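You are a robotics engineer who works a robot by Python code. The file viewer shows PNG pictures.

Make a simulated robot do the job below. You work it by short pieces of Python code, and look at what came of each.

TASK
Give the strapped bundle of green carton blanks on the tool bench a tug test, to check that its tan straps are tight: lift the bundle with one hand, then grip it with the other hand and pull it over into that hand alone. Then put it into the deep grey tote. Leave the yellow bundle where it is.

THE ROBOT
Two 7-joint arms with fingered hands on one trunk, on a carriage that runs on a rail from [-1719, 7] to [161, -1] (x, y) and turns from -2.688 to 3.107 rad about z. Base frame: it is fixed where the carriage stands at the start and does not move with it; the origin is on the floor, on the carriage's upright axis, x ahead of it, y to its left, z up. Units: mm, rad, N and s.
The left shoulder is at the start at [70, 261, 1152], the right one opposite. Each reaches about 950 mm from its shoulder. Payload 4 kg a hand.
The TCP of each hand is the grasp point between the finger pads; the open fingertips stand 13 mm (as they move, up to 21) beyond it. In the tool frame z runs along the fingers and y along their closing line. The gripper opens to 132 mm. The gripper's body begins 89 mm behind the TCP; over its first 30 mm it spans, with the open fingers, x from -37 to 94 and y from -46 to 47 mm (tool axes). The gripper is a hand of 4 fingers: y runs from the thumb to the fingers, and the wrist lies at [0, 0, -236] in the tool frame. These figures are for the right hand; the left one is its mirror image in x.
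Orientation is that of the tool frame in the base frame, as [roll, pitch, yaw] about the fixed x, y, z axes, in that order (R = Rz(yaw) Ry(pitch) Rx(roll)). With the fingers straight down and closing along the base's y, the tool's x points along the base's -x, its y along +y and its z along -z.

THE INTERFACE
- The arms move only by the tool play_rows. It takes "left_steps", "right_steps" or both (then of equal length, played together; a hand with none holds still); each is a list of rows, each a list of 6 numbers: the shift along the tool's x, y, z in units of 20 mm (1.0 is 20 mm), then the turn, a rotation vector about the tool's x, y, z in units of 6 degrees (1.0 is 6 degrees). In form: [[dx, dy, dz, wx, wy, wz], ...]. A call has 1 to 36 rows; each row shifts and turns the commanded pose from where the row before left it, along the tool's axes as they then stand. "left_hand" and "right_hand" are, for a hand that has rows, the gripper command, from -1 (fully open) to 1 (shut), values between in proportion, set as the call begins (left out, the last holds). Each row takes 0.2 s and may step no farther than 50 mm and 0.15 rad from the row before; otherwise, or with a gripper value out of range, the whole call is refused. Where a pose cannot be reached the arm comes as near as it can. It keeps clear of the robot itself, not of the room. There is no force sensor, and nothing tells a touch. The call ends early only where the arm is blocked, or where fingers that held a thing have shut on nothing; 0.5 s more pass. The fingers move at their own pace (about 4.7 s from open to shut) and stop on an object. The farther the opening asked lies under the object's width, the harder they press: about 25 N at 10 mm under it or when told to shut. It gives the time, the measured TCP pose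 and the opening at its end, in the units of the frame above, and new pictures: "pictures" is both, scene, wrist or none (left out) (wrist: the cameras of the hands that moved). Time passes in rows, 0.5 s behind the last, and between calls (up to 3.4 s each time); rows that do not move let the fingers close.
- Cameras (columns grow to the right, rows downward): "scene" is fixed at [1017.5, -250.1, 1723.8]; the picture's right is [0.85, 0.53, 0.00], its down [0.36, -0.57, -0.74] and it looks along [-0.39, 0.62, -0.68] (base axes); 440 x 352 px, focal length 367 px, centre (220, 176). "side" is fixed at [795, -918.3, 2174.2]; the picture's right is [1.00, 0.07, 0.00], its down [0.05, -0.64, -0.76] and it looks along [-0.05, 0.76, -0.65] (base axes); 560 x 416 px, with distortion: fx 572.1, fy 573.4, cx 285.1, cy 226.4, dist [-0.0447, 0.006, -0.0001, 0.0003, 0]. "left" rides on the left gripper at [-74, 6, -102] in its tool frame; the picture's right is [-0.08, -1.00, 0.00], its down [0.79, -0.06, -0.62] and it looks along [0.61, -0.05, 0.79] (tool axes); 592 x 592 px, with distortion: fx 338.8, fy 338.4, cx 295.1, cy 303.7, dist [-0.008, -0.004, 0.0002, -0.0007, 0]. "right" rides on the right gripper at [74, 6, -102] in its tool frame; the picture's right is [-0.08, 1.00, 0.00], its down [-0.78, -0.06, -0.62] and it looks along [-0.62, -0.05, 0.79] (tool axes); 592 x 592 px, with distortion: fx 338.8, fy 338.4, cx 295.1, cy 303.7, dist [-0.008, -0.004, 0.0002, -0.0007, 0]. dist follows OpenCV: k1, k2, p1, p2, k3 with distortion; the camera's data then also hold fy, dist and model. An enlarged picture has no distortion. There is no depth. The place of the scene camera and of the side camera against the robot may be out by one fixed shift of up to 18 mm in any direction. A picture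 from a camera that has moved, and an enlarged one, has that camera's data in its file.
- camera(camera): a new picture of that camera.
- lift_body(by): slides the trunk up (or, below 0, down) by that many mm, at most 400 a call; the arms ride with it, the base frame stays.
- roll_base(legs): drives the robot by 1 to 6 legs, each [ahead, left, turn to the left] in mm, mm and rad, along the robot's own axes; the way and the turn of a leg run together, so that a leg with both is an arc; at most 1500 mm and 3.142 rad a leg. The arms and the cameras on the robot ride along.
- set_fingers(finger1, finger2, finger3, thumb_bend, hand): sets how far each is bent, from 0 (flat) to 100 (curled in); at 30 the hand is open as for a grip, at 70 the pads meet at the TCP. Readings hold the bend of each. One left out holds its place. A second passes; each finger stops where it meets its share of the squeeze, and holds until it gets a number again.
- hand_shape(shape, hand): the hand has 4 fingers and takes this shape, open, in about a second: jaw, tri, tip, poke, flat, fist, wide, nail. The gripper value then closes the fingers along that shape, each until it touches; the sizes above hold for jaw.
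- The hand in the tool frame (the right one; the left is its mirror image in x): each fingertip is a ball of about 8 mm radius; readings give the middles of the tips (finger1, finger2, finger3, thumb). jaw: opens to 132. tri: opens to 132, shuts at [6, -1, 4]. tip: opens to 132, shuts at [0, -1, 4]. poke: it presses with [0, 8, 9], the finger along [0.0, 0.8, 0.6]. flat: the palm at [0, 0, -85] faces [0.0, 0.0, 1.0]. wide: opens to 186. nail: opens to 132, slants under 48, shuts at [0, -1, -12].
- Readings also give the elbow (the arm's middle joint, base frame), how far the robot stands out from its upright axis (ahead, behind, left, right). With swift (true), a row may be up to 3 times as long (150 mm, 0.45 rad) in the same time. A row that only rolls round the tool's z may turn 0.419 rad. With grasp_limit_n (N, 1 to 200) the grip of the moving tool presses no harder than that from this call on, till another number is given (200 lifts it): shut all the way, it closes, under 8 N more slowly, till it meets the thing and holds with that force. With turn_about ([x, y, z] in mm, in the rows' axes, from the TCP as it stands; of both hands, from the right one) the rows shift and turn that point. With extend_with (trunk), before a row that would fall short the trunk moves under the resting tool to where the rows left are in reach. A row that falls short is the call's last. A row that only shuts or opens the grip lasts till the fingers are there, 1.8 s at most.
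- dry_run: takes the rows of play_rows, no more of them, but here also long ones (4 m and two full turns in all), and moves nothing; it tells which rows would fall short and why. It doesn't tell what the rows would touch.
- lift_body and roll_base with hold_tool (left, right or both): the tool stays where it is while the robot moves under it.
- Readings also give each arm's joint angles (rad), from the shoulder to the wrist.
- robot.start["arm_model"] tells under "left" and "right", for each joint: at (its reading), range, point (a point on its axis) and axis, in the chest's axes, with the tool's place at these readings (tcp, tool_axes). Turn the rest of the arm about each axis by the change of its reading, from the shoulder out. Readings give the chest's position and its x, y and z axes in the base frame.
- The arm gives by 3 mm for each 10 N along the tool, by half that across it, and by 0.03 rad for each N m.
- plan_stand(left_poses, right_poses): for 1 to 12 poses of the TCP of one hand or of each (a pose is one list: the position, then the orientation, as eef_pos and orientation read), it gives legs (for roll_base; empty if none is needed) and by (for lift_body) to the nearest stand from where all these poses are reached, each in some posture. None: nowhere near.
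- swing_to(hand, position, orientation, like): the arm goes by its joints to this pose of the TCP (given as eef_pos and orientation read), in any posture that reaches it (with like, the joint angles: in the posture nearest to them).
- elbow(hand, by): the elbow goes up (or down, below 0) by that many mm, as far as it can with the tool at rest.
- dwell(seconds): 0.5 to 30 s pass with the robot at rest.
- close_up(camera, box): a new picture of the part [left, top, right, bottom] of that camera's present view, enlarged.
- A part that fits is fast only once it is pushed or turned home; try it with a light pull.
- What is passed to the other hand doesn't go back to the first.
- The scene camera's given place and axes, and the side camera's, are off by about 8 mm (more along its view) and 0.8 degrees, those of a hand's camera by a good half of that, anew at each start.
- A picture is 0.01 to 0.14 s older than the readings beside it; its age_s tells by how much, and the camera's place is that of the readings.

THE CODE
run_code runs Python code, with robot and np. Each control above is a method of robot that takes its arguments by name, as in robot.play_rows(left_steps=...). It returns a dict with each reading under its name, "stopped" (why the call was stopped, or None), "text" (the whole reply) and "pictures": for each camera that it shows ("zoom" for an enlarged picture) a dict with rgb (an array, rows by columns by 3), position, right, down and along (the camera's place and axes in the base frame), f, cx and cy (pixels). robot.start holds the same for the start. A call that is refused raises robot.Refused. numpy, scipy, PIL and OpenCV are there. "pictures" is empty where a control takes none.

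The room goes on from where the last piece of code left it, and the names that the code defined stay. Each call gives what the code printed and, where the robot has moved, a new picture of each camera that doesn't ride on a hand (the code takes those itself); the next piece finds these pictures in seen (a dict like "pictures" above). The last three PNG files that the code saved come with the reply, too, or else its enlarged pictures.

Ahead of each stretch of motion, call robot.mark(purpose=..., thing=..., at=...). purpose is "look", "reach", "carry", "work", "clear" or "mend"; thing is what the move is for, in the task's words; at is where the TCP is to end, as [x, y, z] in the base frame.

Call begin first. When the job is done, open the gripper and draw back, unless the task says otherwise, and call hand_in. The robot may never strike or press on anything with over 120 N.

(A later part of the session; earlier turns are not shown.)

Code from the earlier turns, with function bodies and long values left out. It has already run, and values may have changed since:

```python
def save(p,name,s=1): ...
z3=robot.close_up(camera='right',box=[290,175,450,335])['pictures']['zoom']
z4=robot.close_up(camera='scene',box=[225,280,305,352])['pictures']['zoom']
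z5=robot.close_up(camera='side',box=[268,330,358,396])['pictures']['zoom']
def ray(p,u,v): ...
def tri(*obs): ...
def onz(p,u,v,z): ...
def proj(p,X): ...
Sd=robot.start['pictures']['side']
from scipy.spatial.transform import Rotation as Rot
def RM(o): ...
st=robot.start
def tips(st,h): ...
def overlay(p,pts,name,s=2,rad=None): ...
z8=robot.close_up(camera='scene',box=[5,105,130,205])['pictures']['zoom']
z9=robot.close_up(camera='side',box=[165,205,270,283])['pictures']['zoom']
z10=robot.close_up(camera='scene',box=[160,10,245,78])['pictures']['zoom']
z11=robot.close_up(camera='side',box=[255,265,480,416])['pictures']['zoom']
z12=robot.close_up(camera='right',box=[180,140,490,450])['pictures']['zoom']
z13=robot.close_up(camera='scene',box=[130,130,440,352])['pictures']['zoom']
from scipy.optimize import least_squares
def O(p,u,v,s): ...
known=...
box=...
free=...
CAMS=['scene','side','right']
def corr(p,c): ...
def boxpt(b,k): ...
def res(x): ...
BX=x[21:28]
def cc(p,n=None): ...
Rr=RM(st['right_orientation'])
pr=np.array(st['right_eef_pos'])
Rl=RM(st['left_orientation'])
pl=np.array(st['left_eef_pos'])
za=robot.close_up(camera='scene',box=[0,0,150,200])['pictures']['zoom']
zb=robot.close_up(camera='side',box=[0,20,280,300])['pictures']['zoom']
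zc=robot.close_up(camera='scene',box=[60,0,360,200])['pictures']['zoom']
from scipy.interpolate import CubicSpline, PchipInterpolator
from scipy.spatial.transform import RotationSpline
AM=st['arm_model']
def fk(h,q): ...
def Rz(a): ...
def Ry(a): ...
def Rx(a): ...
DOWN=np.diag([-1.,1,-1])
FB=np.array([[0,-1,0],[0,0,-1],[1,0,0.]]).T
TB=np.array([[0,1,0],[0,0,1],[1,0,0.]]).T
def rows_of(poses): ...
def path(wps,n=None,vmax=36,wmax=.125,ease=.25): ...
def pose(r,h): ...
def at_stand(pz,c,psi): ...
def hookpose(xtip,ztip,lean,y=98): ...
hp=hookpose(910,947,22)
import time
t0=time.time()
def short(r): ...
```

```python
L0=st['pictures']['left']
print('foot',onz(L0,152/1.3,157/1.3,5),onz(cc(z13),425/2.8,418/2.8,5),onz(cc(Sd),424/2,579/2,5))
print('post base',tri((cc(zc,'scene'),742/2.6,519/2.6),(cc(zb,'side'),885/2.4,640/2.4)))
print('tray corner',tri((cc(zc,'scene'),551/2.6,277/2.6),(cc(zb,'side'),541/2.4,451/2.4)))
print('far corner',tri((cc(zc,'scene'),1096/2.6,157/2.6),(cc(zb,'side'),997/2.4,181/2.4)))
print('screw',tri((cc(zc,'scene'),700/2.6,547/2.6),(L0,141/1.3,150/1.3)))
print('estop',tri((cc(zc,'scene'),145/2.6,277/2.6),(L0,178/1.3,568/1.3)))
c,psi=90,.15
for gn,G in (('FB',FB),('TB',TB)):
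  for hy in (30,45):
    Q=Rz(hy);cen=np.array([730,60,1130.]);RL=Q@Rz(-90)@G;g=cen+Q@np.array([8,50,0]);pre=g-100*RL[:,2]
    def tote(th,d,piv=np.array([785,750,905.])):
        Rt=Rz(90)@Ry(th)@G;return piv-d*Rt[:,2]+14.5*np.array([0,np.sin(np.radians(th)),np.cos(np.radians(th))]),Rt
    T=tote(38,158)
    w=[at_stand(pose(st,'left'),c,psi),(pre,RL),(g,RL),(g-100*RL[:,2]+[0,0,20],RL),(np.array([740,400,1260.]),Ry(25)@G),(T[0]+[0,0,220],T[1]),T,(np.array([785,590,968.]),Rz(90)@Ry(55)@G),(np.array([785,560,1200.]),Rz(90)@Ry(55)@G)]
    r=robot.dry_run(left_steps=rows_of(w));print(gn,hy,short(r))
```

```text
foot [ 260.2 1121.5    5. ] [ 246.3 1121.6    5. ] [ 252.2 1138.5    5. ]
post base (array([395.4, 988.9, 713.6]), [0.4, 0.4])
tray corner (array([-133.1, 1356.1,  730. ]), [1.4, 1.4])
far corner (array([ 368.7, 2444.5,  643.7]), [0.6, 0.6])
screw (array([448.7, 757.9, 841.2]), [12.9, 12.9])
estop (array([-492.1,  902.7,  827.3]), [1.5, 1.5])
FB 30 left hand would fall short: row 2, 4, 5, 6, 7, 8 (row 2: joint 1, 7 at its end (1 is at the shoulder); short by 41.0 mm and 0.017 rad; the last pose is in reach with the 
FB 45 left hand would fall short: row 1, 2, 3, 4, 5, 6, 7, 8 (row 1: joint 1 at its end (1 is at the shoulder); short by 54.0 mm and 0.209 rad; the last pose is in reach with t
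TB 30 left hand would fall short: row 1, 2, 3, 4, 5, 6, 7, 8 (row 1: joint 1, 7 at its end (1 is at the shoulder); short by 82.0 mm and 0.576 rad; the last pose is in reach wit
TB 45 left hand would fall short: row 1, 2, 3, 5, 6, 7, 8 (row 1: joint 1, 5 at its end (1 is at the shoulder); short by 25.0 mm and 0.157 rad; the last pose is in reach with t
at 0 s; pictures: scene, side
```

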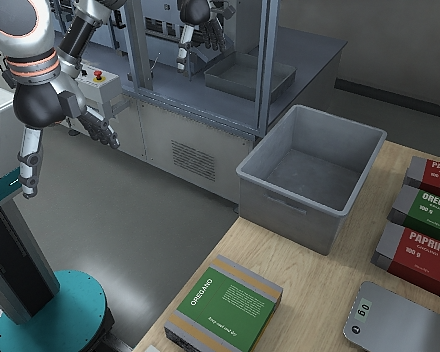

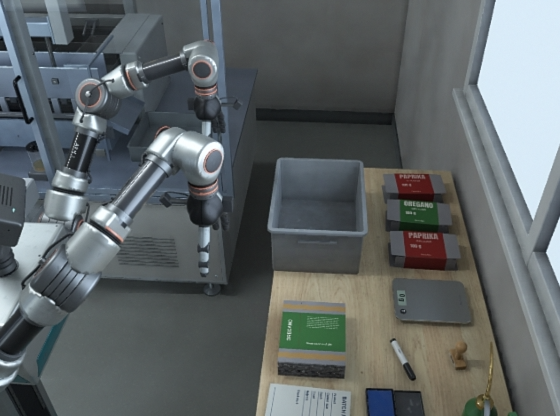

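```python
def lim(h):return np.array(AM[h]['range'])
def rv(a,t):
    K=np.array([[0,-a[2],a[1]],[a[2],0,-a[0]],[-a[1],a[0],0]]);return np.eye(3)+np.sin(t)*K+(1-np.cos(t))*K@K
MM={h:(np.array(AM[h]['point']),np.array(AM[h]['axis'])/np.linalg.norm(AM[h]['axis'],axis=1)[:,None],np.array(AM[h]['at']),np.array(AM[h]['tcp']),np.array(AM[h]['tool_axes']).T) for h in AM}
def fk(h,q):
    P,Ax,at,tcp,TA=MM[h];Rm=np.eye(3);t=np.zeros(3);pts=[];axs=[]
    for i in range(7):
        pts.append(Rm@P[i]+t);axs.append(Rm@Ax[i]);Ri=rv(Ax[i],q[i]-at[i]);t=Rm@(P[i]-Ri@P[i])+t;Rm=Rm@Ri
    return Rm@tcp+t,Rm@TA,np.array(pts),np.array(axs)
def ik(h,pz,q,chest,it=60,ns=0.0):
    cp,cR=chest;p=cR.T@(pz[0]-cp);Rt=cR.T@pz[1];L=lim(h);q=np.array(q,float);mid=L.mean(1);hw=(L[:,1]-L[:,0])/2
    for k in range(it):
        t,Rm,P,Ax=fk(h,q);e=np.r_[(p-t)/300,Rot.from_matrix(Rt@Rm.T).as_rotvec()]
        if ns==0 and np.linalg.norm(e)<1e-4:break
        J=np.vstack([np.cross(Ax,t-P).T/300,Ax.T]);Ji=J.T@np.linalg.inv(J@J.T+1e-4*np.eye(6));dq=Ji@e
        if ns and k<it-3: dq+=(np.eye(7)-Ji@J)@(-ns*((q-mid)/hw)**5/hw)
        m=np.abs(dq).max();dq*=min(1,.4/(m+1e-9));q=np.clip(q+dq,L[:,0],L[:,1])
    return q,np.linalg.norm(e)
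def margin(h,q):L=lim(h);return np.minimum(q-L[:,0],L[:,1]-q).min()
def elb(h,q,chest):return chest[0]+chest[1]@fk(h,q)[2][3]
chest=(np.array([90,0,1152.]),Rz(np.degrees(.15)))
rng=np.random.default_rng(0)
def fams(h,pz,chest,n=40):
    out=[];L=lim(h)
    for i in range(n):
        q,e=ik(h,pz,rng.uniform(L[:,0],L[:,1]),chest)
        if e<1e-3:
            q,e=ik(h,pz,q,chest,80,.4)
            if e<2e-3 and all(np.abs(q-o).max()>.8 for o in out):out.append(q)
    return out
def follow(h,w,q,chest,show=False):
    worst=0;mm=9
    for a,b in zip(w[:-1],w[1:]):
        for pz in path([a,b],ease=0.01)[1:]:
            q,e=ik(h,pz,q,chest,8,.15);worst=max(worst,e);mm=min(mm,margin(h,q))
        if show:print('   ',b[0].round(),q.round(2),elb(h,q,chest).round(),round(e,3))
    return worst,mm
for gn,G in (('FB',FB),('TB',TB)):
    hy=40
    Q=Rz(hy);cen=np.array([730,60,1130.]);RL=Q@Rz(-90)@G;g=cen+Q@np.array([8,50,0]);pre=g-100*RL[:,2]
    T=tote(38,158)
    w=[(pre,RL),(g,RL),(g-100*RL[:,2]+[0,0,20],RL),(np.array([740,400,1260.]),Ry(25)@G),(T[0]+[0,0,220],T[1]),T,(np.array([785,590,968.]),Rz(90)@Ry(55)@G),(np.array([785,560,1200.]),Rz(90)@Ry(55)@G)]
    for q in fams('left',w[0],chest):
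        print(gn,q.round(2),elb('left',q,chest).round());print(follow('left',w,q,chest,True))
```

```text
0.43 -2.82  1.79  1.14] [ 439.  420. 1275.] 0.079
    [ 785.  634. 1014.] [ 1.76  0.35 -2.09  0.45 -2.    1.47  1.52] [ 456.  424. 1204.] 0.0
    [785. 590. 968.] [ 1.7   0.38 -1.89  0.42 -1.88  1.49  1.46] [ 454.  432. 1188.] 0.0
    [ 785.  560. 1200.] [ 1.96  0.18 -1.7   0.05 -2.08  1.73  1.12] [ 456.  355. 1291.] 0.415
(np.float64(4.052611175123905), np.float64(0.0))
FB [ 1.88  1.05 -1.91  2.02 -2.07 -0.16  0.6 ] [ 274.  605. 1206.]
    [ 704.  103. 1130.] [ 1.6   0.81 -1.61  1.82 -1.91 -0.02  0.35] [ 361.  555. 1158.] 0.0
    [ 640.  180. 1150.] [ 1.99  1.04 -1.99  2.02 -2.03 -0.17  0.62] [ 272.  602. 1228.] 0.0
    [ 740.  400. 1260.] [ 2.18  0.99 -1.72  1.66 -1.84  0.94  0.67] [ 265.  589. 1279.] 0.0
    [ 785.  634. 1234.] [ 1.87  0.34 -1.12  0.43 -2.86  1.79  1.12] [ 442.  417. 1271.] 0.112
    [ 785.  634. 1014.] [ 1.75  0.36 -2.06  0.45 -2.02  1.47  1.52] [ 456.  425. 1203.] 0.0
    [785. 590. 968.] [ 1.7   0.39 -1.87  0.42 -1.9   1.5   1.46] [ 454.  433. 1188.] 0.0
    [ 785.  560. 1200.] [ 1.96  0.17 -1.7   0.05 -2.09  1.73  1.12] [ 457.  354. 1291.] 0.396
(np.float64(0.39582298258549836), np.float64(0.0))
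FB [ 0.48  0.1  -0.04  2.38  1.07 -1.33  2.94] [311. 334. 837.]
    [ 704.  103. 1130.] [ 0.57 -0.04 -0.23  2.17  0.87 -1.23  2.9 ] [347. 280. 855.] 0.0
    [ 640.  180. 1150.] [ 0.53  0.1  -0.04  2.38  1.06 -1.36  2.99] [327. 335. 848.] 0.0
    [ 740.  400. 1260.] [ 1.2  -0.11  0.11  1.87  0.02 -1.94  2.98] [ 478.  285. 1046.] 0.0
    [ 785.  634. 1234.] [ 1.96  0.18  0.74  0.03 -1.65 -1.59  3.  ] [ 431.  402. 1312.] 1.273
    [ 785.  634. 1014.] [ 1.36 -0.08  0.73  0.43 -1.58 -1.37  3.  ] [ 487.  315. 1099.] 1.396
    [785. 590. 968.] [ 1.43 -0.08  0.88  0.36 -1.46 -1.46  3.  ] [ 489.  317. 1119.] 1.384
    [ 785.  560. 1200.] [ 1.95  0.11  0.87  0.03 -1.5  -1.69  3.  ] [ 441.  383. 1306.] 1.298
(np.float64(1.4338418297385016), np.float64(0.0))
FB [ 1.98  1.06 -1.95  2.31  2.6   0.23  2.26] [ 268.  604. 1224.]
    [ 704.  103. 1130.] [ 1.95  0.75 -1.94  2.12  2.64  0.36  2.28] [ 359.  539. 1249.] 0.0
    [ 640.  180. 1150.] [ 2.06  1.05 -1.99  2.3   2.64  0.22  2.28] [ 264.  602. 1241.] 0.0
    [ 740.  400. 1260.] [ 2.97  0.21 -2.57  2.11  2.86  0.18  3.  ] [ 200.  344. 1510.] 1.123
    [ 785.  634. 1234.] [ 2.97 -0.4  -2.57  2.49  2.86  0.41  3.  ] [ 228.  122. 1479.] 3.186
    [ 785.  634. 1014.] [ 2.71  0.13 -2.57  2.51  2.86  1.33  3.  ] [ 291.  327. 1479.] 2.957
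    [785. 590. 968.] [ 2.72  0.02 -2.57  2.51  2.86  1.09  3.  ] [ 296.  284. 1481.] 2.987
    [ 785.  560. 1200.] [ 2.97 -0.4  -2.57  2.14  2.86  0.01  3.  ] [ 228.  122. 1479.] 3.0
(np.float64(3.30046232209881), np.float64(0.0))
TB [ 1.8   1.07 -1.79  2.05 -2.29 -0.08 -2.33] [ 272.  608. 1193.]
    [ 704.  103. 1130.] [ 1.6   0.81 -1.55  1.86 -2.27  0.05 -2.41] [ 360.  555. 1161.] 0.0
    [ 640.  180. 1150.] [ 1.91  1.06 -1.85  2.05 -2.26 -0.09 -2.3 ] [ 270.  606. 1213.] 0.0
    [ 740.  400. 1260.] [ 2.34  0.96 -1.95  1.66 -1.77  0.84 -2.44] [ 252.  581. 1308.] 0.0
    [ 785.  634. 1234.] [ 1.93  0.36 -1.41  0.43 -2.64  1.76 -1.96] [ 435.  421. 1284.] 0.065
    [ 785.  634. 1014.] [ 1.75  0.36 -2.04  0.45 -2.04  1.48 -1.62] [ 456.  425. 1203.] 0.0
    [785. 590. 968.] [ 1.7   0.39 -1.86  0.42 -1.91  1.5  -1.69] [ 454.  433. 1187.] 0.0
    [ 785.  560. 1200.] [ 1.96  0.17 -1.69  0.04 -2.1   1.73 -2.03] [ 457.  353. 1291.] 0.38
(np.float64(4.108806932924787), np.float64(0.0))
TB [ 0.99  1.03 -1.13  2.29  0.45 -0.2   0.85] [ 259.  599. 1045.]
    [ 704.  103. 1130.] [ 1.08  0.74 -1.19  2.1   0.41 -0.32  0.84] [ 348.  535. 1022.] 0.0
    [ 640.  180. 1150.] [ 1.08  1.05 -1.18  2.3   0.45 -0.21  0.9 ] [ 263.  602. 1063.] 0.0
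    [ 740.  400. 1260.] [ 1.72  0.99 -1.27  2.03  0.94 -1.2   0.96] [ 298.  595. 1194.] 0.0
    [ 785.  634. 1234.] [ 1.83  0.04 -2.42  0.03  1.53 -1.54  1.25] [ 484.  316. 1225.] 0.025
    [ 785.  634. 1014.] [ 1.43 -0.15 -0.82  0.43  2.07 -1.52 -2.03] [ 492.  247. 1124.] 3.67
    [785. 590. 968.] [ 1.61  0.28 -1.83  0.68  1.23 -1.81 -3.  ] [ 471.  398. 1159.] 1.569
    [ 785.  560. 1200.] [ 1.97  0.18 -2.15  0.45  1.57 -1.72 -3.  ] [ 459.  361. 1282.] 1.799
(np.float64(3.6702954578919367), np.float64(0.0))
TB [ 1.15  1.06 -1.31  2.1  -0.53  0.01  1.87] [ 265.  605. 1074.]
    [ 704.  103. 1130.] [ 1.32  0.8  -1.49  1.92 -0.49 -0.1   1.86] [ 355.  552. 1084.] 0.0
    [ 640.  180. 1150.] [ 1.25  1.07 -1.38  2.12 -0.47 -0.01  1.86] [ 267.  607. 1094.] 0.0
    [ 740.  400. 1260.] [ 2.4   0.98 -2.15  2.04  1.   -0.83  1.21] [ 242.  585. 1309.] 0.0
    [ 785.  634. 1234.] [ 1.83  0.05 -2.42  0.03  1.53 -1.55  1.26] [ 483.  320. 1224.] 0.023
    [ 785.  634. 1014.] [ 1.42 -0.15 -0.84  0.43  2.06 -1.53 -2.02] [ 492.  247. 1117.] 3.666
    [785. 590. 968.] [ 1.54  0.01 -1.72  0.09  1.07 -1.74 -3.  ] [ 493.  298. 1135.] 1.668
    [ 785.  560. 1200.] [ 1.99  0.21 -2.15  0.51  1.57 -1.72 -3.  ] [ 453.  370. 1287.] 1.801
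(np.float64(3.6660631899704894), np.float64(0.0))
TB [-0.81  2.28  0.67  2.37  2.16  0.55 -0.37] [ 281.  566. 1311.]
    [ 704.  103. 1130.] [-0.96  2.54  0.85  2.16  2.35  0.6  -0.44] [ 363.  498. 1320.] 0.0
    [ 640.  180. 1150.] [-0.8   2.24  0.75  2.36  2.23  0.47 -0.41] [ 270.  574. 1306.] 0.0
    [ 740.  400. 1260.] [-0.25  2.57  0.08  1.97  2.86  0.21  0.03] [ 196.  483. 1449.] 0.539
    [ 785.  634. 1234.] [-1.13  2.57  1.03  0.81  1.2  -1.74  1.66] [ 392.  492. 1278.] 0.697
    [ 785.  634. 1014.] [-1.15  2.57  0.74  1.04  1.33 -1.46  2.03] [ 395.  497. 1263.] 0.459
    [785. 590. 968.] [-1.15  2.57  0.8   1.03  1.57 -1.38  1.97] [ 395.  496. 1264.] 0.444
    [ 785.  560. 1200.] [-1.13  2.57  1.19  0.82  1.4  -1.82  1.72] [ 393.  490. 1280.] 0.672
(np.float64(2.0675838066130634), np.float64(0.0))
TB [ 0.51  0.52 -0.31  2.38  1.09 -0.89  0.01] [279. 471. 881.]
    [ 704.  103. 1130.] [ 0.66  0.32 -0.51  2.18  0.89 -0.88  0.03] [344. 405. 886.] 0.0
    [ 640.  180. 1150.] [ 0.57  0.55 -0.34  2.38  1.08 -0.88  0.08] [290. 484. 898.] 0.0
    [ 740.  400. 1260.] [ 1.27  0.71 -0.61  2.01  0.76 -1.56  0.67] [ 371.  539. 1088.] 0.0
    [ 785.  634. 1234.] [ 1.84  0.04 -2.35  0.03  1.46 -1.55  1.26] [ 483.  318. 1229.] 0.023
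    [ 785.  634. 1014.] [ 1.61 -0.15 -0.69  0.43  2.11 -1.53 -2.08] [ 492.  248. 1190.] 3.721
    [785. 590. 968.] [ 1.65  0.19 -1.52  0.43  1.31 -1.99 -3.  ] [ 481.  362. 1184.] 1.924
    [ 785.  560. 1200.] [ 1.98  0.19 -2.15  0.47  1.57 -1.72 -3.  ] [ 457.  364. 1284.] 1.8
(np.float64(3.721424350385636), np.float64(0.0))
TB [ 2.04  1.04 -2.04  2.32  2.5   0.28 -0.77] [ 269.  601. 1236.]
    [ 704.  103. 1130.] [ 2.    0.72 -2.02  2.13  2.55  0.41 -0.74] [ 360.  532. 1265.] 0.0
    [ 640.  180. 1150.] [ 2.13  1.03 -2.08  2.32  2.52  0.27 -0.73] [ 265.  598. 1253.] 0.0
    [ 740.  400. 1260.] [ 2.97  0.2  -2.57  2.11  2.86  0.14 -0.02] [ 200.  340. 1510.] 1.093
    [ 785.  634. 1234.] [ 2.01  0.18 -2.57  0.47  1.71 -1.53  1.5 ] [ 454.  369. 1287.] 0.025
    [ 785.  634. 1014.] [ 1.73  0.44 -2.12  0.91  1.12 -1.57  1.92] [ 443.  453. 1190.] 0.0
    [785. 590. 968.] [ 1.67  0.46 -1.91  0.91  1.23 -1.57  1.88] [ 442.  458. 1175.] 0.0
    [ 785.  560. 1200.] [ 2.03  0.3  -2.08  0.71  1.51 -1.76  1.66] [ 438.  401. 1298.] 0.022
(np.float64(1.883612488398534), np.float64(0.0))
TB [-0.87  2.28  0.64  2.   -1.64 -0.51 -2.83] [ 290.  569. 1297.]
    [ 704.  103. 1130.] [-1.02  2.53  0.76  1.81 -1.41 -0.54 -2.95] [ 370.  506. 1298.] 0.0
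    [ 640.  180. 1150.] [-0.82  2.27  0.64  2.   -1.66 -0.48 -2.77] [ 281.  568. 1308.] 0.0
    [ 740.  400. 1260.] [-0.32  2.54  0.31  1.67 -1.26  0.28 -2.5 ] [ 215.  488. 1440.] 0.0
    [ 785.  634. 1234.] [-1.07  2.57  1.17  0.6  -2.11  1.74 -1.79] [ 384.  489. 1299.] 0.86
    [ 785.  634. 1014.] [-1.15  2.57  0.92  0.61 -1.89  1.46 -1.52] [ 395.  494. 1267.] 0.536
    [785. 590. 968.] [-1.15  2.57  0.83  0.58 -1.51  1.4  -1.58] [ 395.  496. 1265.] 0.527
    [ 785.  560. 1200.] [-1.06  2.57  1.14  0.58 -1.78  1.79 -1.72] [ 383.  489. 1301.] 0.832
(np.float64(0.8602150139977067), np.float64(0.0))
at 0 s; pictures: none, as the robot has not moved
```

```python
def rimpts():
    a=np.linspace(0,1,60)[:,None];c=np.array([[652,390,1078],[928,392,1078],[928,758,1078],[652,762,1078.]])
    c2=c+np.array([[-12,-12,0],[12,-12,0],[12,12,0],[-12,12,0]])
    return np.vstack([k[i]+a*(k[(i+1)%4]-k[i]) for k in(c,c2) for i in range(4)])
RIM=rimpts()
def cyl_d(X,a,b,r):
    L=np.linalg.norm(b-a);u=(b-a)/L;s=(X-a)@u;rad=np.linalg.norm(X-a-np.outer(s,u),axis=1)-r;ax=np.maximum(-s,s-L)
    return np.where((rad>0)&(ax>0),np.hypot(rad,ax),np.maximum(rad,ax)).min()
def armclear(h,q,chest,X=None):
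    X=RIM if X is None else X
    t,Rm,P,Ax=fk(h,q);P=chest[0]+P@chest[1].T;Ax=Ax@chest[1].T;t=chest[0]+chest[1]@t;Rm=chest[1]@Rm
    W=P[5];off=(P[4]-W)@Ax[5];a=Ax[5]*np.sign(off);E=W+a*abs(off)
    return dict(off=round(abs(off)),wrist=round(cyl_d(X,W-55*a,W+108*a,42)),fore=round(cyl_d(X,P[4],E,45)),hand=round(cyl_d(X,W,t-85*Rm[:,2],47)),side=a.round(2))
for c,psi in[(130,.08)]:
  chest=(np.array([c,0,1152.]),Rz(np.degrees(psi)))
  for gn,G,q in (('FB',FB,[1.88,1.05,-1.91,2.02,-2.07,-.16,.6]),):
    Q=Rz(35);cen=np.array([760,70,1110.]);RL=Q@Rz(-90)@G;g=cen+Q@np.array([8,50,0]);pre=g-100*RL[:,2]
    T=tote(38,158)
    w=[(pre,RL),(g,RL),(g-100*RL[:,2]+[0,0,20],RL),(np.array([740,400,1260.]),Ry(25)@G),(T[0]+[0,-20,200],T[1]),T,(np.array([785,590,968.]),Rz(90)@Ry(55)@G),(np.array([785,540,1170.]),Rz(90)@Ry(50)@G)]
    q,e=ik('left',w[0],q,chest,60,.3)
    for a,b in zip([w[0]]+w[:-1],w):
        if a is not b:
            for pz in path([a,b],ease=.01)[1:]:q,e=ik('left',pz,q,chest,8,.15)
        print(b[0].round(),q.round(2),round(e,3),armclear('left',q,chest))
  for yaw in (15,20,25,30):
   for gn,G in (('FB',FB),('TB',TB)):
    Gy=Rz(yaw)@G;g=np.array([672,98,945.]);pre=g-66*Gy[:,2]
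    w=[at_stand(pose(st,'right'),c,psi),hookpose(905,1020,25),hookpose(905,947,25),hookpose(824,947,25),hookpose(830,1010,25),(pre+[30,0,90],Rz(yaw)@Ry(20)@G),(pre,Gy),(g,Gy),(g+[0,0,60],Gy),(np.array([715,40,1110.]),Rz(35+yaw)@G)]
    r=robot.dry_run(right_steps=rows_of(w));print(c,psi,yaw,gn,short(r))
```

```text
[ 681.  197. 1110.] [ 2.04  1.16 -2.12  2.03 -2.37 -0.29  0.9 ] 0.0 {'off': 65, 'wrist': 55, 'fore': 68, 'hand': 30, 'side': array([0.51, 0.36, 0.78])}
[ 738.  116. 1110.] [ 1.78  0.92 -1.85  1.86 -2.16 -0.19  0.67] 0.0 {'off': 65, 'wrist': 35, 'fore': 35, 'hand': 46, 'side': array([0.64, 0.45, 0.62])}
[ 681.  197. 1130.] [ 2.14  1.14 -2.18  2.03 -2.36 -0.29  0.93] 0.0 {'off': 65, 'wrist': 66, 'fore': 85, 'hand': 40, 'side': array([0.49, 0.34, 0.8 ])}
[ 740.  400. 1260.] [ 2.53  1.13 -2.07  1.84 -1.79  0.92  0.74] 0.0 {'off': 65, 'wrist': 242, 'fore': 290, 'hand': 175, 'side': array([0.28, 0.74, 0.61])}
[ 785.  614. 1214.] [ 2.11  0.55 -1.98  0.73 -2.12  1.78  1.4 ] 0.0 {'off': 65, 'wrist': 215, 'fore': 240, 'hand': 190, 'side': array([-0.17,  0.61,  0.78])}
[ 785.  634. 1014.] [ 1.86  0.67 -2.03  0.93 -2.12  1.61  1.71] 0.0 {'off': 65, 'wrist': 39, 'fore': 98, 'hand': 52, 'side': array([0.14, 0.61, 0.78])}
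[785. 590. 968.] [ 1.79  0.7  -1.91  0.9  -1.93  1.58  1.67] 0.0 {'off': 65, 'wrist': 42, 'fore': 82, 'hand': 53, 'side': array([0.1 , 0.81, 0.57])}
[ 785.  540. 1170.] [ 2.09  0.54 -1.96  0.8  -1.9   1.84  1.53] 0.0 {'off': 65, 'wrist': 206, 'fore': 229, 'hand': 140, 'side': array([-0.04,  0.77,  0.64])}
130 0.08 15 FB right hand would fall short: row 6 (row 6: joint 3, 6 at its end (1 is at the shoulder); short by 18.0 mm and 0.07 rad; another posture of the arm reaches the last pose; 
130 0.08 15 TB right hand would fall short: row 6 (row 6: joint 3, 6 at its end (1 is at the shoulder); short by 18.0 mm and 0.07 rad; another posture of the arm reaches the last pose; 
130 0.08 20 FB every row is in reach
130 0.08 20 TB every row is in reach
130 0.08 25 FB every row is in reach
130 0.08 25 TB every row is in reach
130 0.08 30 FB every row is in reach
130 0.08 30 TB every row is in reach
at 0 s; pictures: scene, side
```

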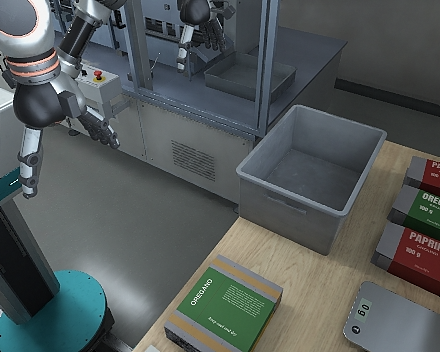

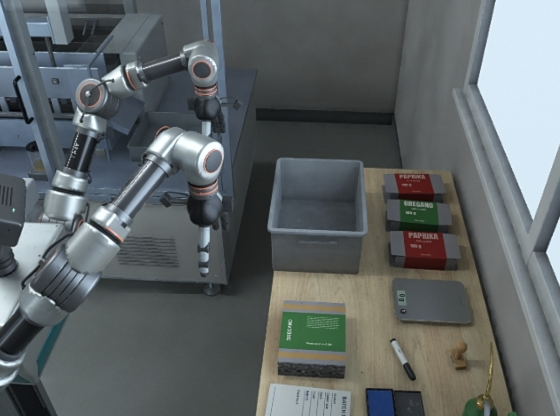

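```python
def show(r):
    print('t',r.get('time'),'stopped',r['stopped'])
    for k,v in r.items():
        if k not in('text','pictures','stopped','time','stands out','chest axes','left_shape','right_shape'):print('  ',k,v)
tgt=hookpose(906,1005,24)
robot.mark(purpose='reach',thing='bundle of green carton blanks',at=[float(v) for v in hookpose(906,947,24)[0]])
r=robot.roll_base(legs=[[120,0,0.1]]);show(r)
CMD={h:pose(r,h) for h in('left','right')}
def go(h,wps,grip=None,pics='wrist',hold=0,pre=0,n=None,vmax=36,wmax=.125,ease=.25,dry=False,**kw):
    ps=path([CMD[h]]+wps,n,vmax,wmax,ease) if wps else [CMD[h]]
    rows=[[0]*6]*pre+rows_of(ps)+[[0]*6]*hold
    a={h+'_steps':rows}
    d=robot.dry_run(**a)
    if dry or 'every row is in reach' not in d['text']:
        print('DRY',len(rows),d['text']);return None
    if grip is not None:a[h+'_hand']=grip
    if pics:a['pictures']=pics
    r=robot.play_rows(**a,**kw)
    CMD[h]=ps[-1] if not r['stopped'] else pose(r,h)
    m=pose(r,h);print(len(rows),'rows; err',(m[0]-ps[-1][0]).round(1),np.degrees(Rot.from_matrix(m[1]@ps[-1][1].T).as_rotvec()).round(2))
    return r
p0=CMD['right'][0]
r1=go('right',[tgt])
if r1:
    show(r1);w1=r1['pictures']['right'];w1['cam']='right'
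    overlay(w1,[boxpt(BX,k) for k in box],'w1.png',1.6)
```

```text
t 1.7 stopped None
   left_eef_pos [548.8, 515.9, 1315.1]
   left_orientation [-3.14, 0.0, -3.04]
   left_grip_width 131.9
   left_bend [30.0, 30.0, 30.0, 30.0]
   left_fingertips [[-22.7, 74.3, 5.3], [0.3, 74.3, 4.7], [22.4, 73.7, 4.2], [-0.6, -76.1, 3.8]]
   left_joint angles [-0.223, 2.464, 0.276, 1.119, -0.744, 1.866, -1.656]
   left_elbow [236.1, 497.7, 1434.4]
   right_eef_pos [676.4, 53.4, 1342.0]
   right_orientation [3.14, -0.003, -3.042]
   right_grip_width 131.8
   right_bend [30.0, 30.0, 30.0, 30.0]
   right_fingertips [[23.1, 73.6, 4.7], [0.5, 73.7, 5.4], [-23.0, 74.6, 5.2], [-0.1, -74.7, 3.7]]
   right_joint angles [2.391, -0.096, -1.686, 0.759, 2.309, -2.011, -0.593]
   right_elbow [457.7, -162.5, 1419.0]
   trunk travel left (down, up) [-629.0, 311.0]
   robot x, y, heading [118.3, 0.9, 0.103]
   chest position [121.0, 0.0, 1151.5]
16 rows; err [-2.  -0.5  0. ] [0.05 0.09 0.14]
t 5.3 stopped None
   left_eef_pos [546.5, 516.5, 1315.7]
   left_orientation [-3.14, 0.002, -3.04]
   left_grip_width 131.9
   left_bend [30.0, 30.0, 30.0, 30.0]
   left_fingertips [[-22.7, 74.3, 5.3], [0.3, 74.3, 4.7], [22.4, 73.7, 4.2], [-0.6, -76.1, 3.8]]
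   left_joint angles [-0.223, 2.466, 0.276, 1.117, -0.744, 1.866, -1.658]
   left_elbow [236.1, 497.7, 1434.4]
   right_eef_pos [912.7, 96.7, 1013.8]
   right_orientation [3.073, 0.412, 2.976]
   right_grip_width 131.8
   right_bend [30.0, 30.0, 30.0, 30.0]
   right_fingertips [[23.1, 73.6, 4.7], [0.5, 73.7, 5.4], [-23.0, 74.6, 5.2], [-0.1, -74.7, 3.7]]
   right_joint angles [1.869, -0.185, -2.08, 0.789, 1.82, -1.178, -0.372]
   right_elbow [554.5, -123.7, 1244.4]
   right joints allow a turn about the tool's z of [3.491, -2.618]
   trunk travel left (down, up) [-629.0, 311.0]
   robot x, y, heading [118.5, 0.9, 0.103]
   chest position [119.7, -0.3, 1151.8]
w1.png [703.3  -9.8 958.7] -869341.9 -719817.1 3
w1.png [703.7 206.7 958.7] 550.9 247.2 3
w1.png [880.5 206.3 958.7] 932.3 69.6 3
w1.png [880.  -10.2 958.7] 23.1 305.4 3
w1.png [703.3  -9.8 900.7] 2523378.7 2826793.3 3
w1.png [703.7 206.7 900.7] 231193.5 -944007.5 3
w1.png [880.  -10.2 900.7] 80.4 172.4 3
w1.png [880.5 206.3 900.7] 817.8 -42.4 3
at 5 s; pictures: scene, side, w1.png
```

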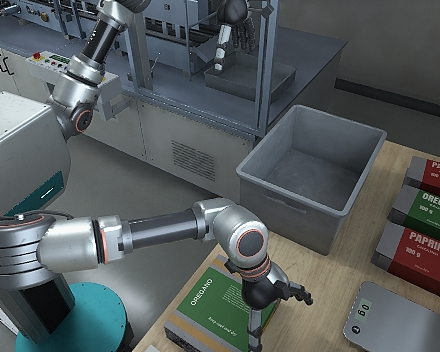

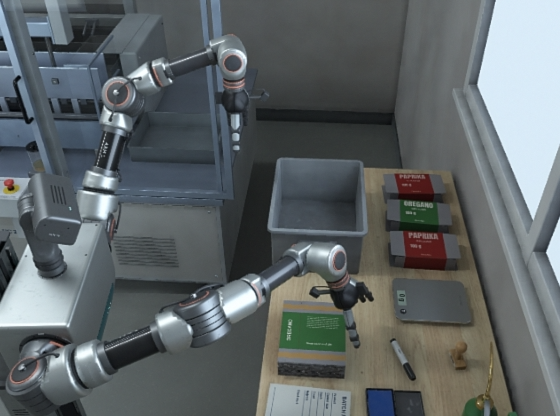

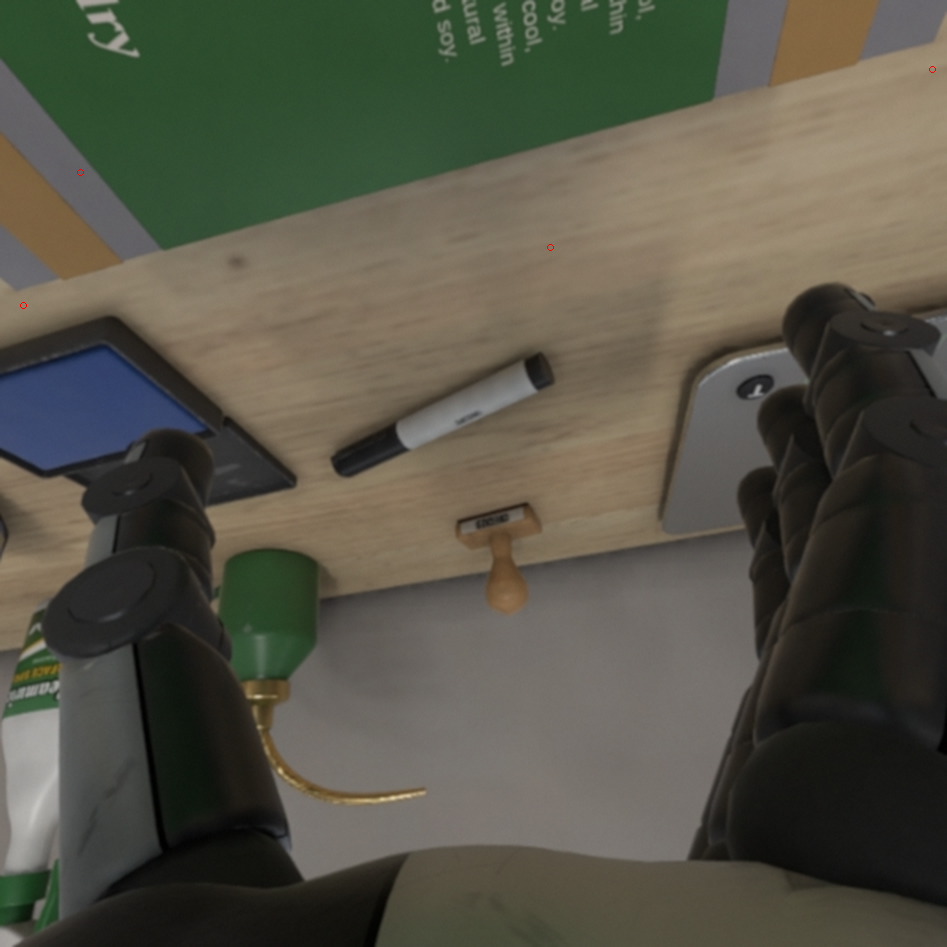

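```python
def zoom(c,bx):
    p=robot.close_up(camera=c,box=bx)['pictures']['zoom'];p['cam']=c;return p
y1=zoom('scene',[235,270,335,352]);y2=zoom('side',[300,275,400,350])
overlay(cc(y1),tips(r1,'right'),'y1.png',2.3,8);overlay(cc(y2),tips(r1,'right'),'y2.png',2,8)
overlay(w1,tips(r1,'right'),'w1.png',1.6,8)
```

```text
y1.png [ 903.8  173.  1004.9] 549.1 237.0 37.0
y1.png [ 924.6  169.6 1013.3] 637.4 276.4 37.8
y1.png [ 945.8  167.  1022.9] 734.2 313.3 38.7
y1.png [ 904.    22.8 1005.8] 218.3 843.5 42.1
y2.png [ 903.8  173.  1004.9] 611.2 289.9 31.7
y2.png [ 924.6  169.6 1013.3] 697.0 281.0 31.9
y2.png [ 945.8  167.  1022.9] 786.4 266.8 32.1
y2.png [ 904.    22.8 1005.8] 625.8 761.2 34.2
w1.png [ 903.8  173.  1004.9] 815.1 347.5 38.7
w1.png [ 924.6  169.6 1013.3] 784.6 436.7 34.2
w1.png [ 945.8  167.  1022.9] 763.7 512.6 30.8
w1.png [ 904.    22.8 1005.8] 168.6 482.5 32.6
at 5 s; pictures: y1.png, y2.png, w1.png
```

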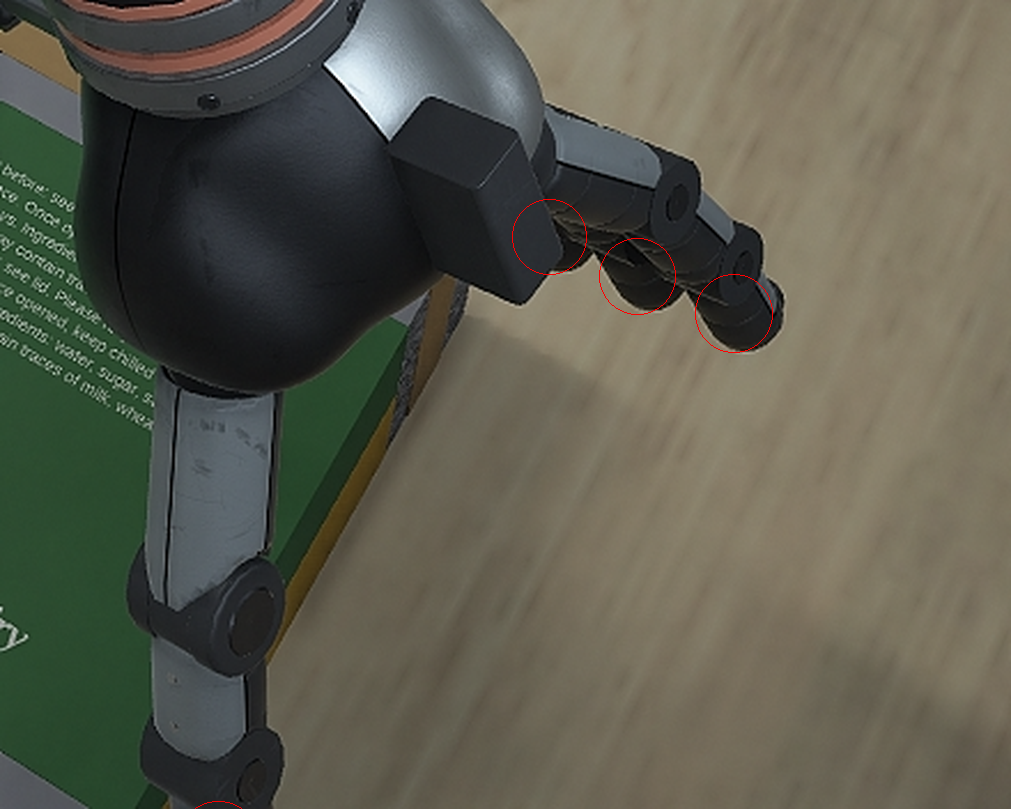

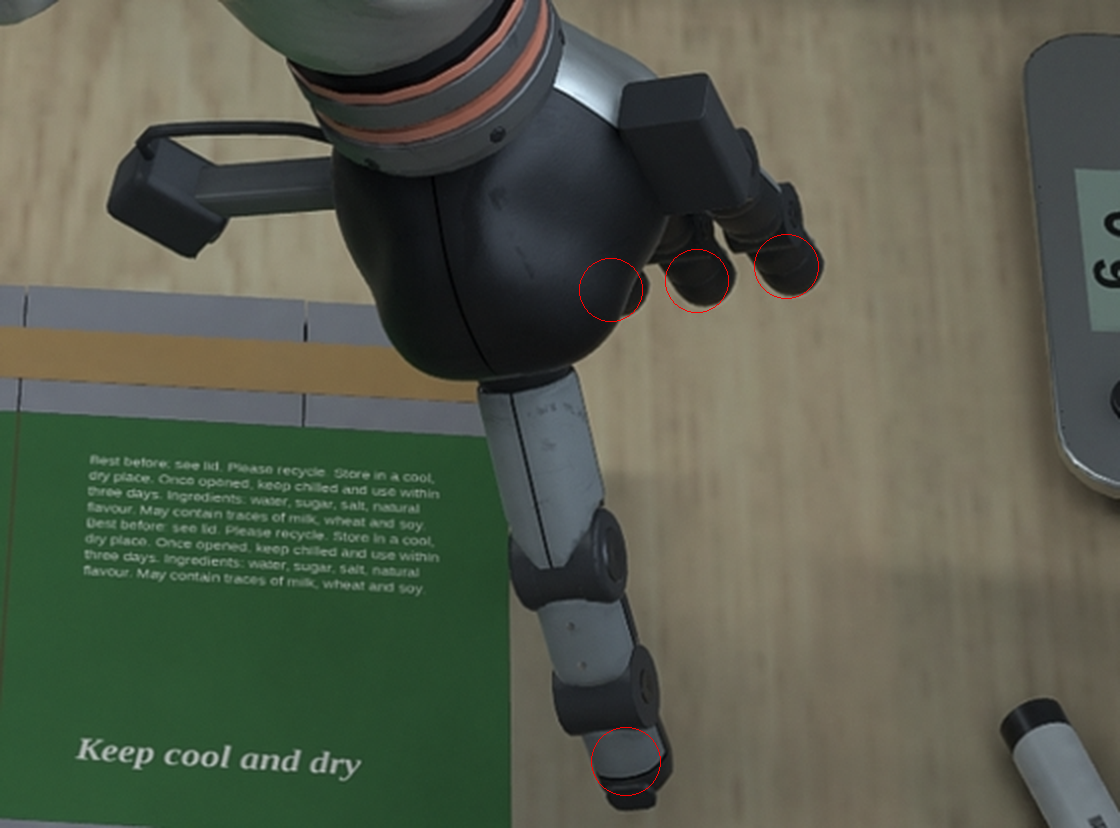

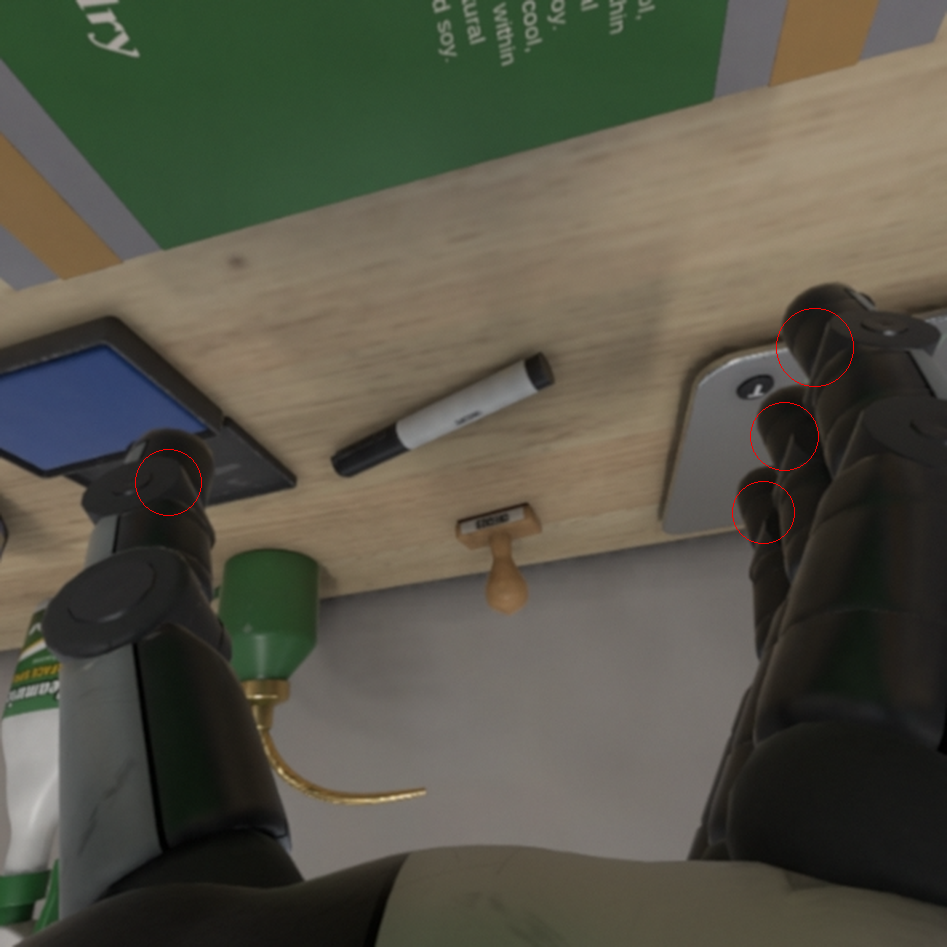

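```python
def corr(p,c):   # correction in the camera's own axes
    q=dict(p);M=np.array([p['right'],p['down'],p['along']],float).T;M2=M@Rot.from_rotvec(c[3:]).as_matrix()
    q['position']=np.array(p['position'])+M@c[:3];q['right'],q['down'],q['along']=M2.T
    return q
t1=tips(r1,'right')
known+= [(t1[1],O(y1,644,272,2.3)),(t1[2],O(y1,741,312,2.3)),(t1[1],O(y2,701,274,2)),(t1[2],O(y2,789,263,2)),(t1[3],O(y2,635,760,2)),
 (t1[0],O(w1,823,323,1.6)),(t1[1],O(w1,793,420,1.6)),(t1[2],O(w1,769,497,1.6)),(t1[3],O(w1,175,466,1.6))]
box[(1,0,1)].append(O(w1,18,290,1.6));box[(1,1,1)].append(O(w1,938,42,1.6))
free['T'].append(O(w1,755,388,1.6));free['stamp'].append(O(w1,507,591,1.6));free['ink'].append(O(w1,107,346,1.6))
free['knot']=[O(w1,237,262,1.6),O(z11,635,683,2.4)]
free['g0']=[O(w1,163,249,1.6),O(z3,234,790,1.6),O(z5,963,276,2)]
free['g1']=[O(w1,713,100,1.6),O(z3,657,763,1.6),O(z11,536,338,2.4),O(z4,539,227,2)]
x0=np.r_[np.zeros(21),BX,np.concatenate([tri(*o)[0] for o in free.values()])]
sol=least_squares(res,x0,x_scale='jac');x=sol.x
sd=np.sqrt(np.diag(np.linalg.inv(sol.jac.T@sol.jac)))
CS={n:x[6*i:6*i+6] for i,n in enumerate(CAMS)};print(CS);BX=x[21:28];print(BX,sd[21:28]);print(np.abs(sol.fun).max(),np.sqrt((sol.fun**2).mean()))
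FP=dict(zip(free,x[28:].reshape(-1,3)))
for k,X in FP.items():print(k,X.round(1))
for u,v in[(113,78),(60,500),(3,960)]:print('edge',onz(cc(z11),u/2.4,v/2.4,BX[5]))
for u,v in[(0,182),(600,135),(1180,86)]:print('edge',onz(cc(z12),u/2,v/2,BX[5]))
print([boxpt(BX,k).round(1) for k in box])
```

```text
{'scene': array([-13.5913,  -2.8577,  11.9349,   0.004 ,  -0.0092,   0.0002]), 'side': array([-3.2221,  0.1912, -4.8614,  0.0071, -0.002 ,  0.0051]), 'right': array([ 0.138 ,  4.81  ,  0.6455,  0.0066, -0.01  ,  0.0047])}
[790.5121  97.1223  -0.0046 176.1053 215.9761 901.6119 959.5761] [0.4402 0.6208 0.0018 0.3447 0.4443 0.9371 0.7622]
3.1652860761381265 0.5894259952945542
T [1050.6  221.   919.3]
d1 [1039.8  247.1  916. ]
d2 [1062.9  305.6  919.6]
paper1 [685.1 -42.1 908.4]
paper2 [894.6 -54.4 908.4]
stamp [1186.8   65.6  960.3]
ink [936.8 -50.6 913.8]
mark [724.6 635.1 907.1]
h1 [ 731.4  376.4 1036.6]
h2 [ 850.4  376.9 1037.1]
in00 [ 653.3  387.8 1077.8]
in01 [ 651.9  759.8 1077.2]
in11 [ 927.2  746.6 1084.7]
in10 [ 927.2  390.6 1074.6]
fl01 [656.1 759.  903.4]
red [1072.8  430.5  894.4]
knot [925.5  12.4 900.1]
g0 [878.2  31.3 959.8]
g1 [879.  161.1 960. ]
edge [657.7 384.5 901.6]
edge [657.   97.5 901.6]
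edge [ 656.8 -145.7  901.6]
edge [ 654.9 -198.8  901.6]
edge [657.4  54.2 901.6]
edge [658.2 287.2 901.6]
[array([702. , -10.5, 959.6]), array([703. , 205.5, 959.6]), array([879.1, 204.7, 959.6]), array([878.1, -11.3, 959.6]), array([702. , -10.5, 901.6]), array([703. , 205.5, 901.6]), array([878.1, -11.3, 901.6]), array([879.1, 204.7, 901.6])]
at 5 s; pictures: none, as the robot has not moved
```

```python
CMD['right']=(pose(r1,'right')[0],CMD['right'][1]);CMD['left']=pose(r1,'left')
robot.mark(purpose='work',thing='bundle of green carton blanks',at=[float(v) for v in hookpose(825,948,24,97)[0]])
r2=go('right',[hookpose(904,962,24,97),hookpose(897,948,24,97),hookpose(865,948,24,97)],vmax=13)
print(tips(r2,'right'))
y3=zoom('side',[255,280,375,390]);y4=zoom('scene',[130,230,310,352])
save(y3,'y3.png',2);save(y4,'y4.png',2.3);save(r2['pictures']['right'],'w.png',1.4)
```

```text
10 rows; err [2.7 0.4 2. ] [ 0.01 -0.14  0.2 ]
[[867.4978 172.838  949.7904]
 [888.1908 169.5508 958.2906]
 [909.4368 166.9182 968.026 ]
 [867.8334  22.7346 950.7807]]
at 8 s; pictures: scene, side, y3.png, y4.png, w.png
```

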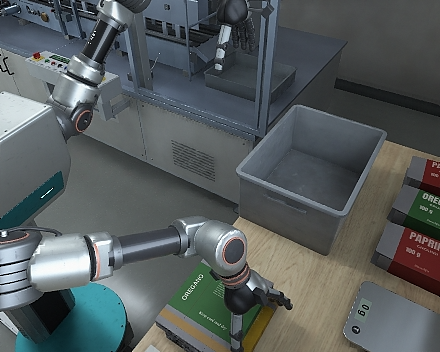

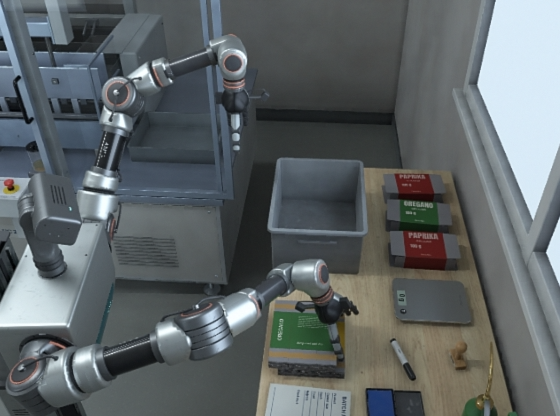

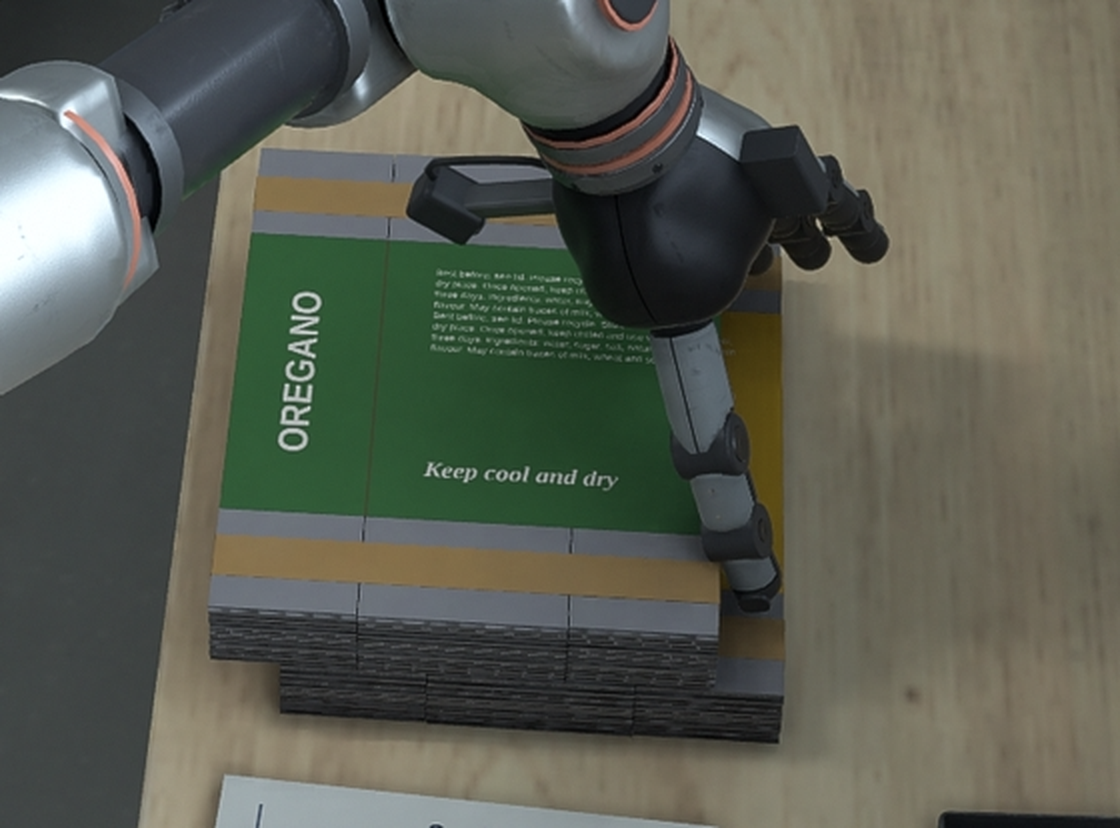

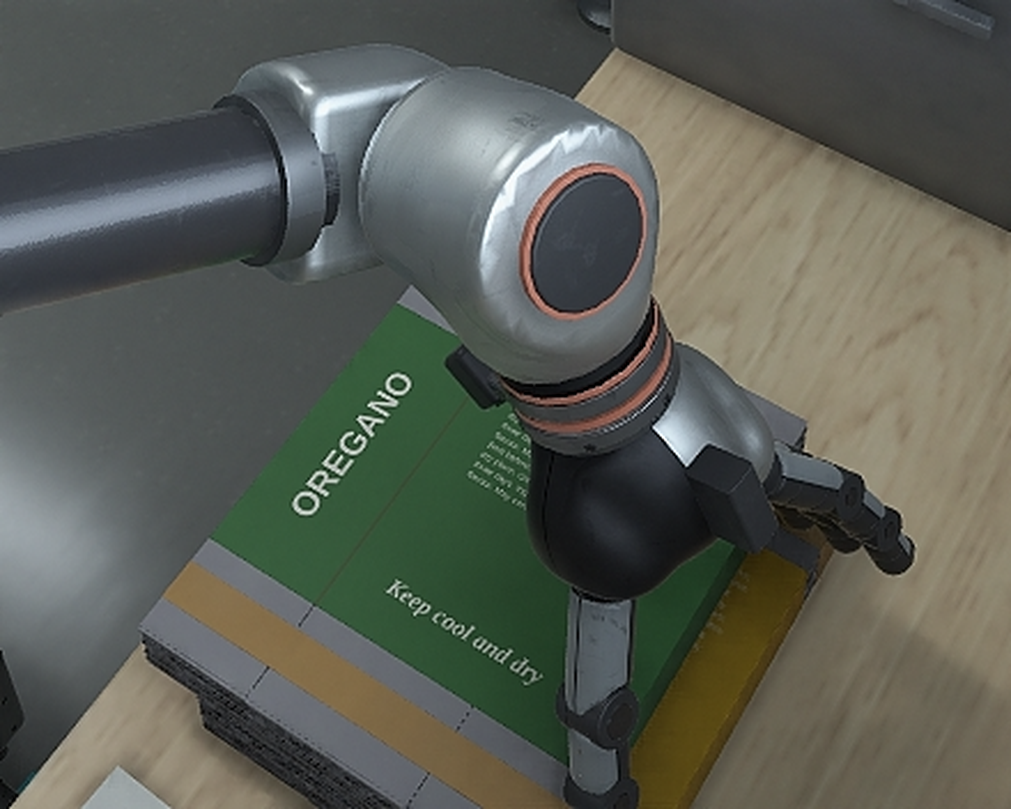

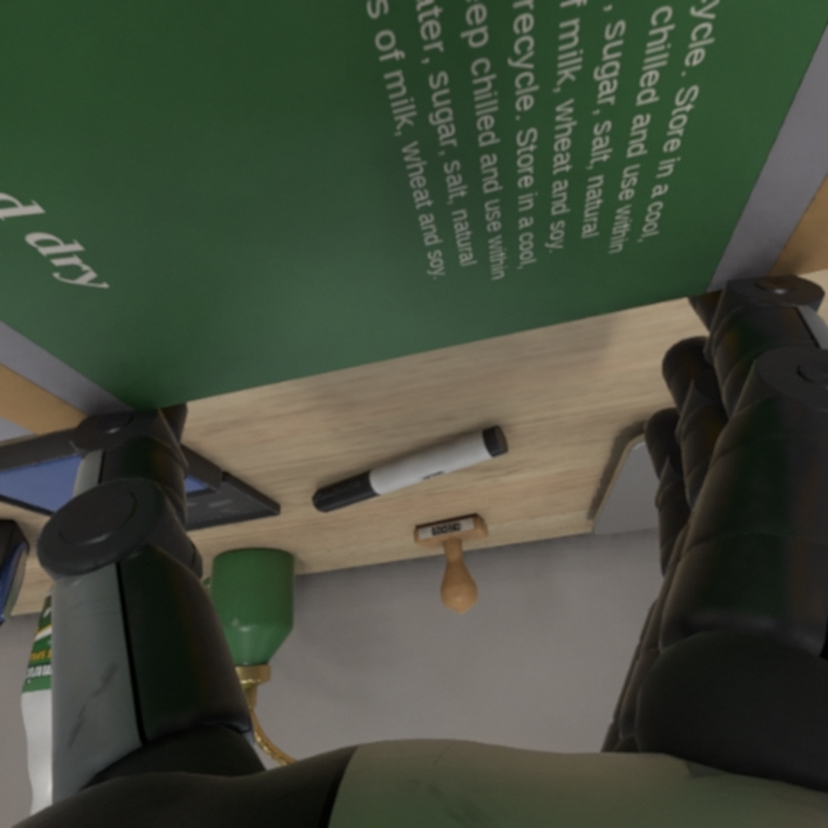

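```python
a=onz(cc(y3),209/2,605/2,959.6);print(a,onz(cc(y3),262/2,148/2,959.6),onz(cc(y3),719/2,634/2,959.6),'yellow',onz(cc(y3),281/2,712/2,901.6),onz(cc(y3),780/2,743/2,901.6))
xe=865-(a[0]-632.5);print(xe)
r3=go('right',[hookpose(xe,947.5,24,97)],vmax=13)
print(tips(r3,'right'),r3['right_joint angles'],r3['right_elbow'])
y3=zoom('side',[240,280,360,390]);y4=zoom('scene',[110,210,300,352])
save(y3,'y3.png',2);save(y4,'y4.png',2.3)
```

```text
[677.9  -9.9 959.6] [678.4 205.3 959.6] [854.2 -10.4 959.6] yellow [702.2 -10.8 901.6] [878.7 -12.1 901.6]
819.6
5 rows; err [ 3.8 -1.3  1.4] [ 0.08 -0.33  0.13]
[[823.3177 171.1603 948.7613]
 [843.979  167.8373 957.3247]
 [865.1899 165.1667 967.1258]
 [823.2343  20.3158 950.5442]] [1.955, -0.019, -2.142, 1.393, 1.632, -1.044, 0.082] [559.8, -183.3, 1274.8]
at 9 s; pictures: scene, side, y3.png, y4.png
```

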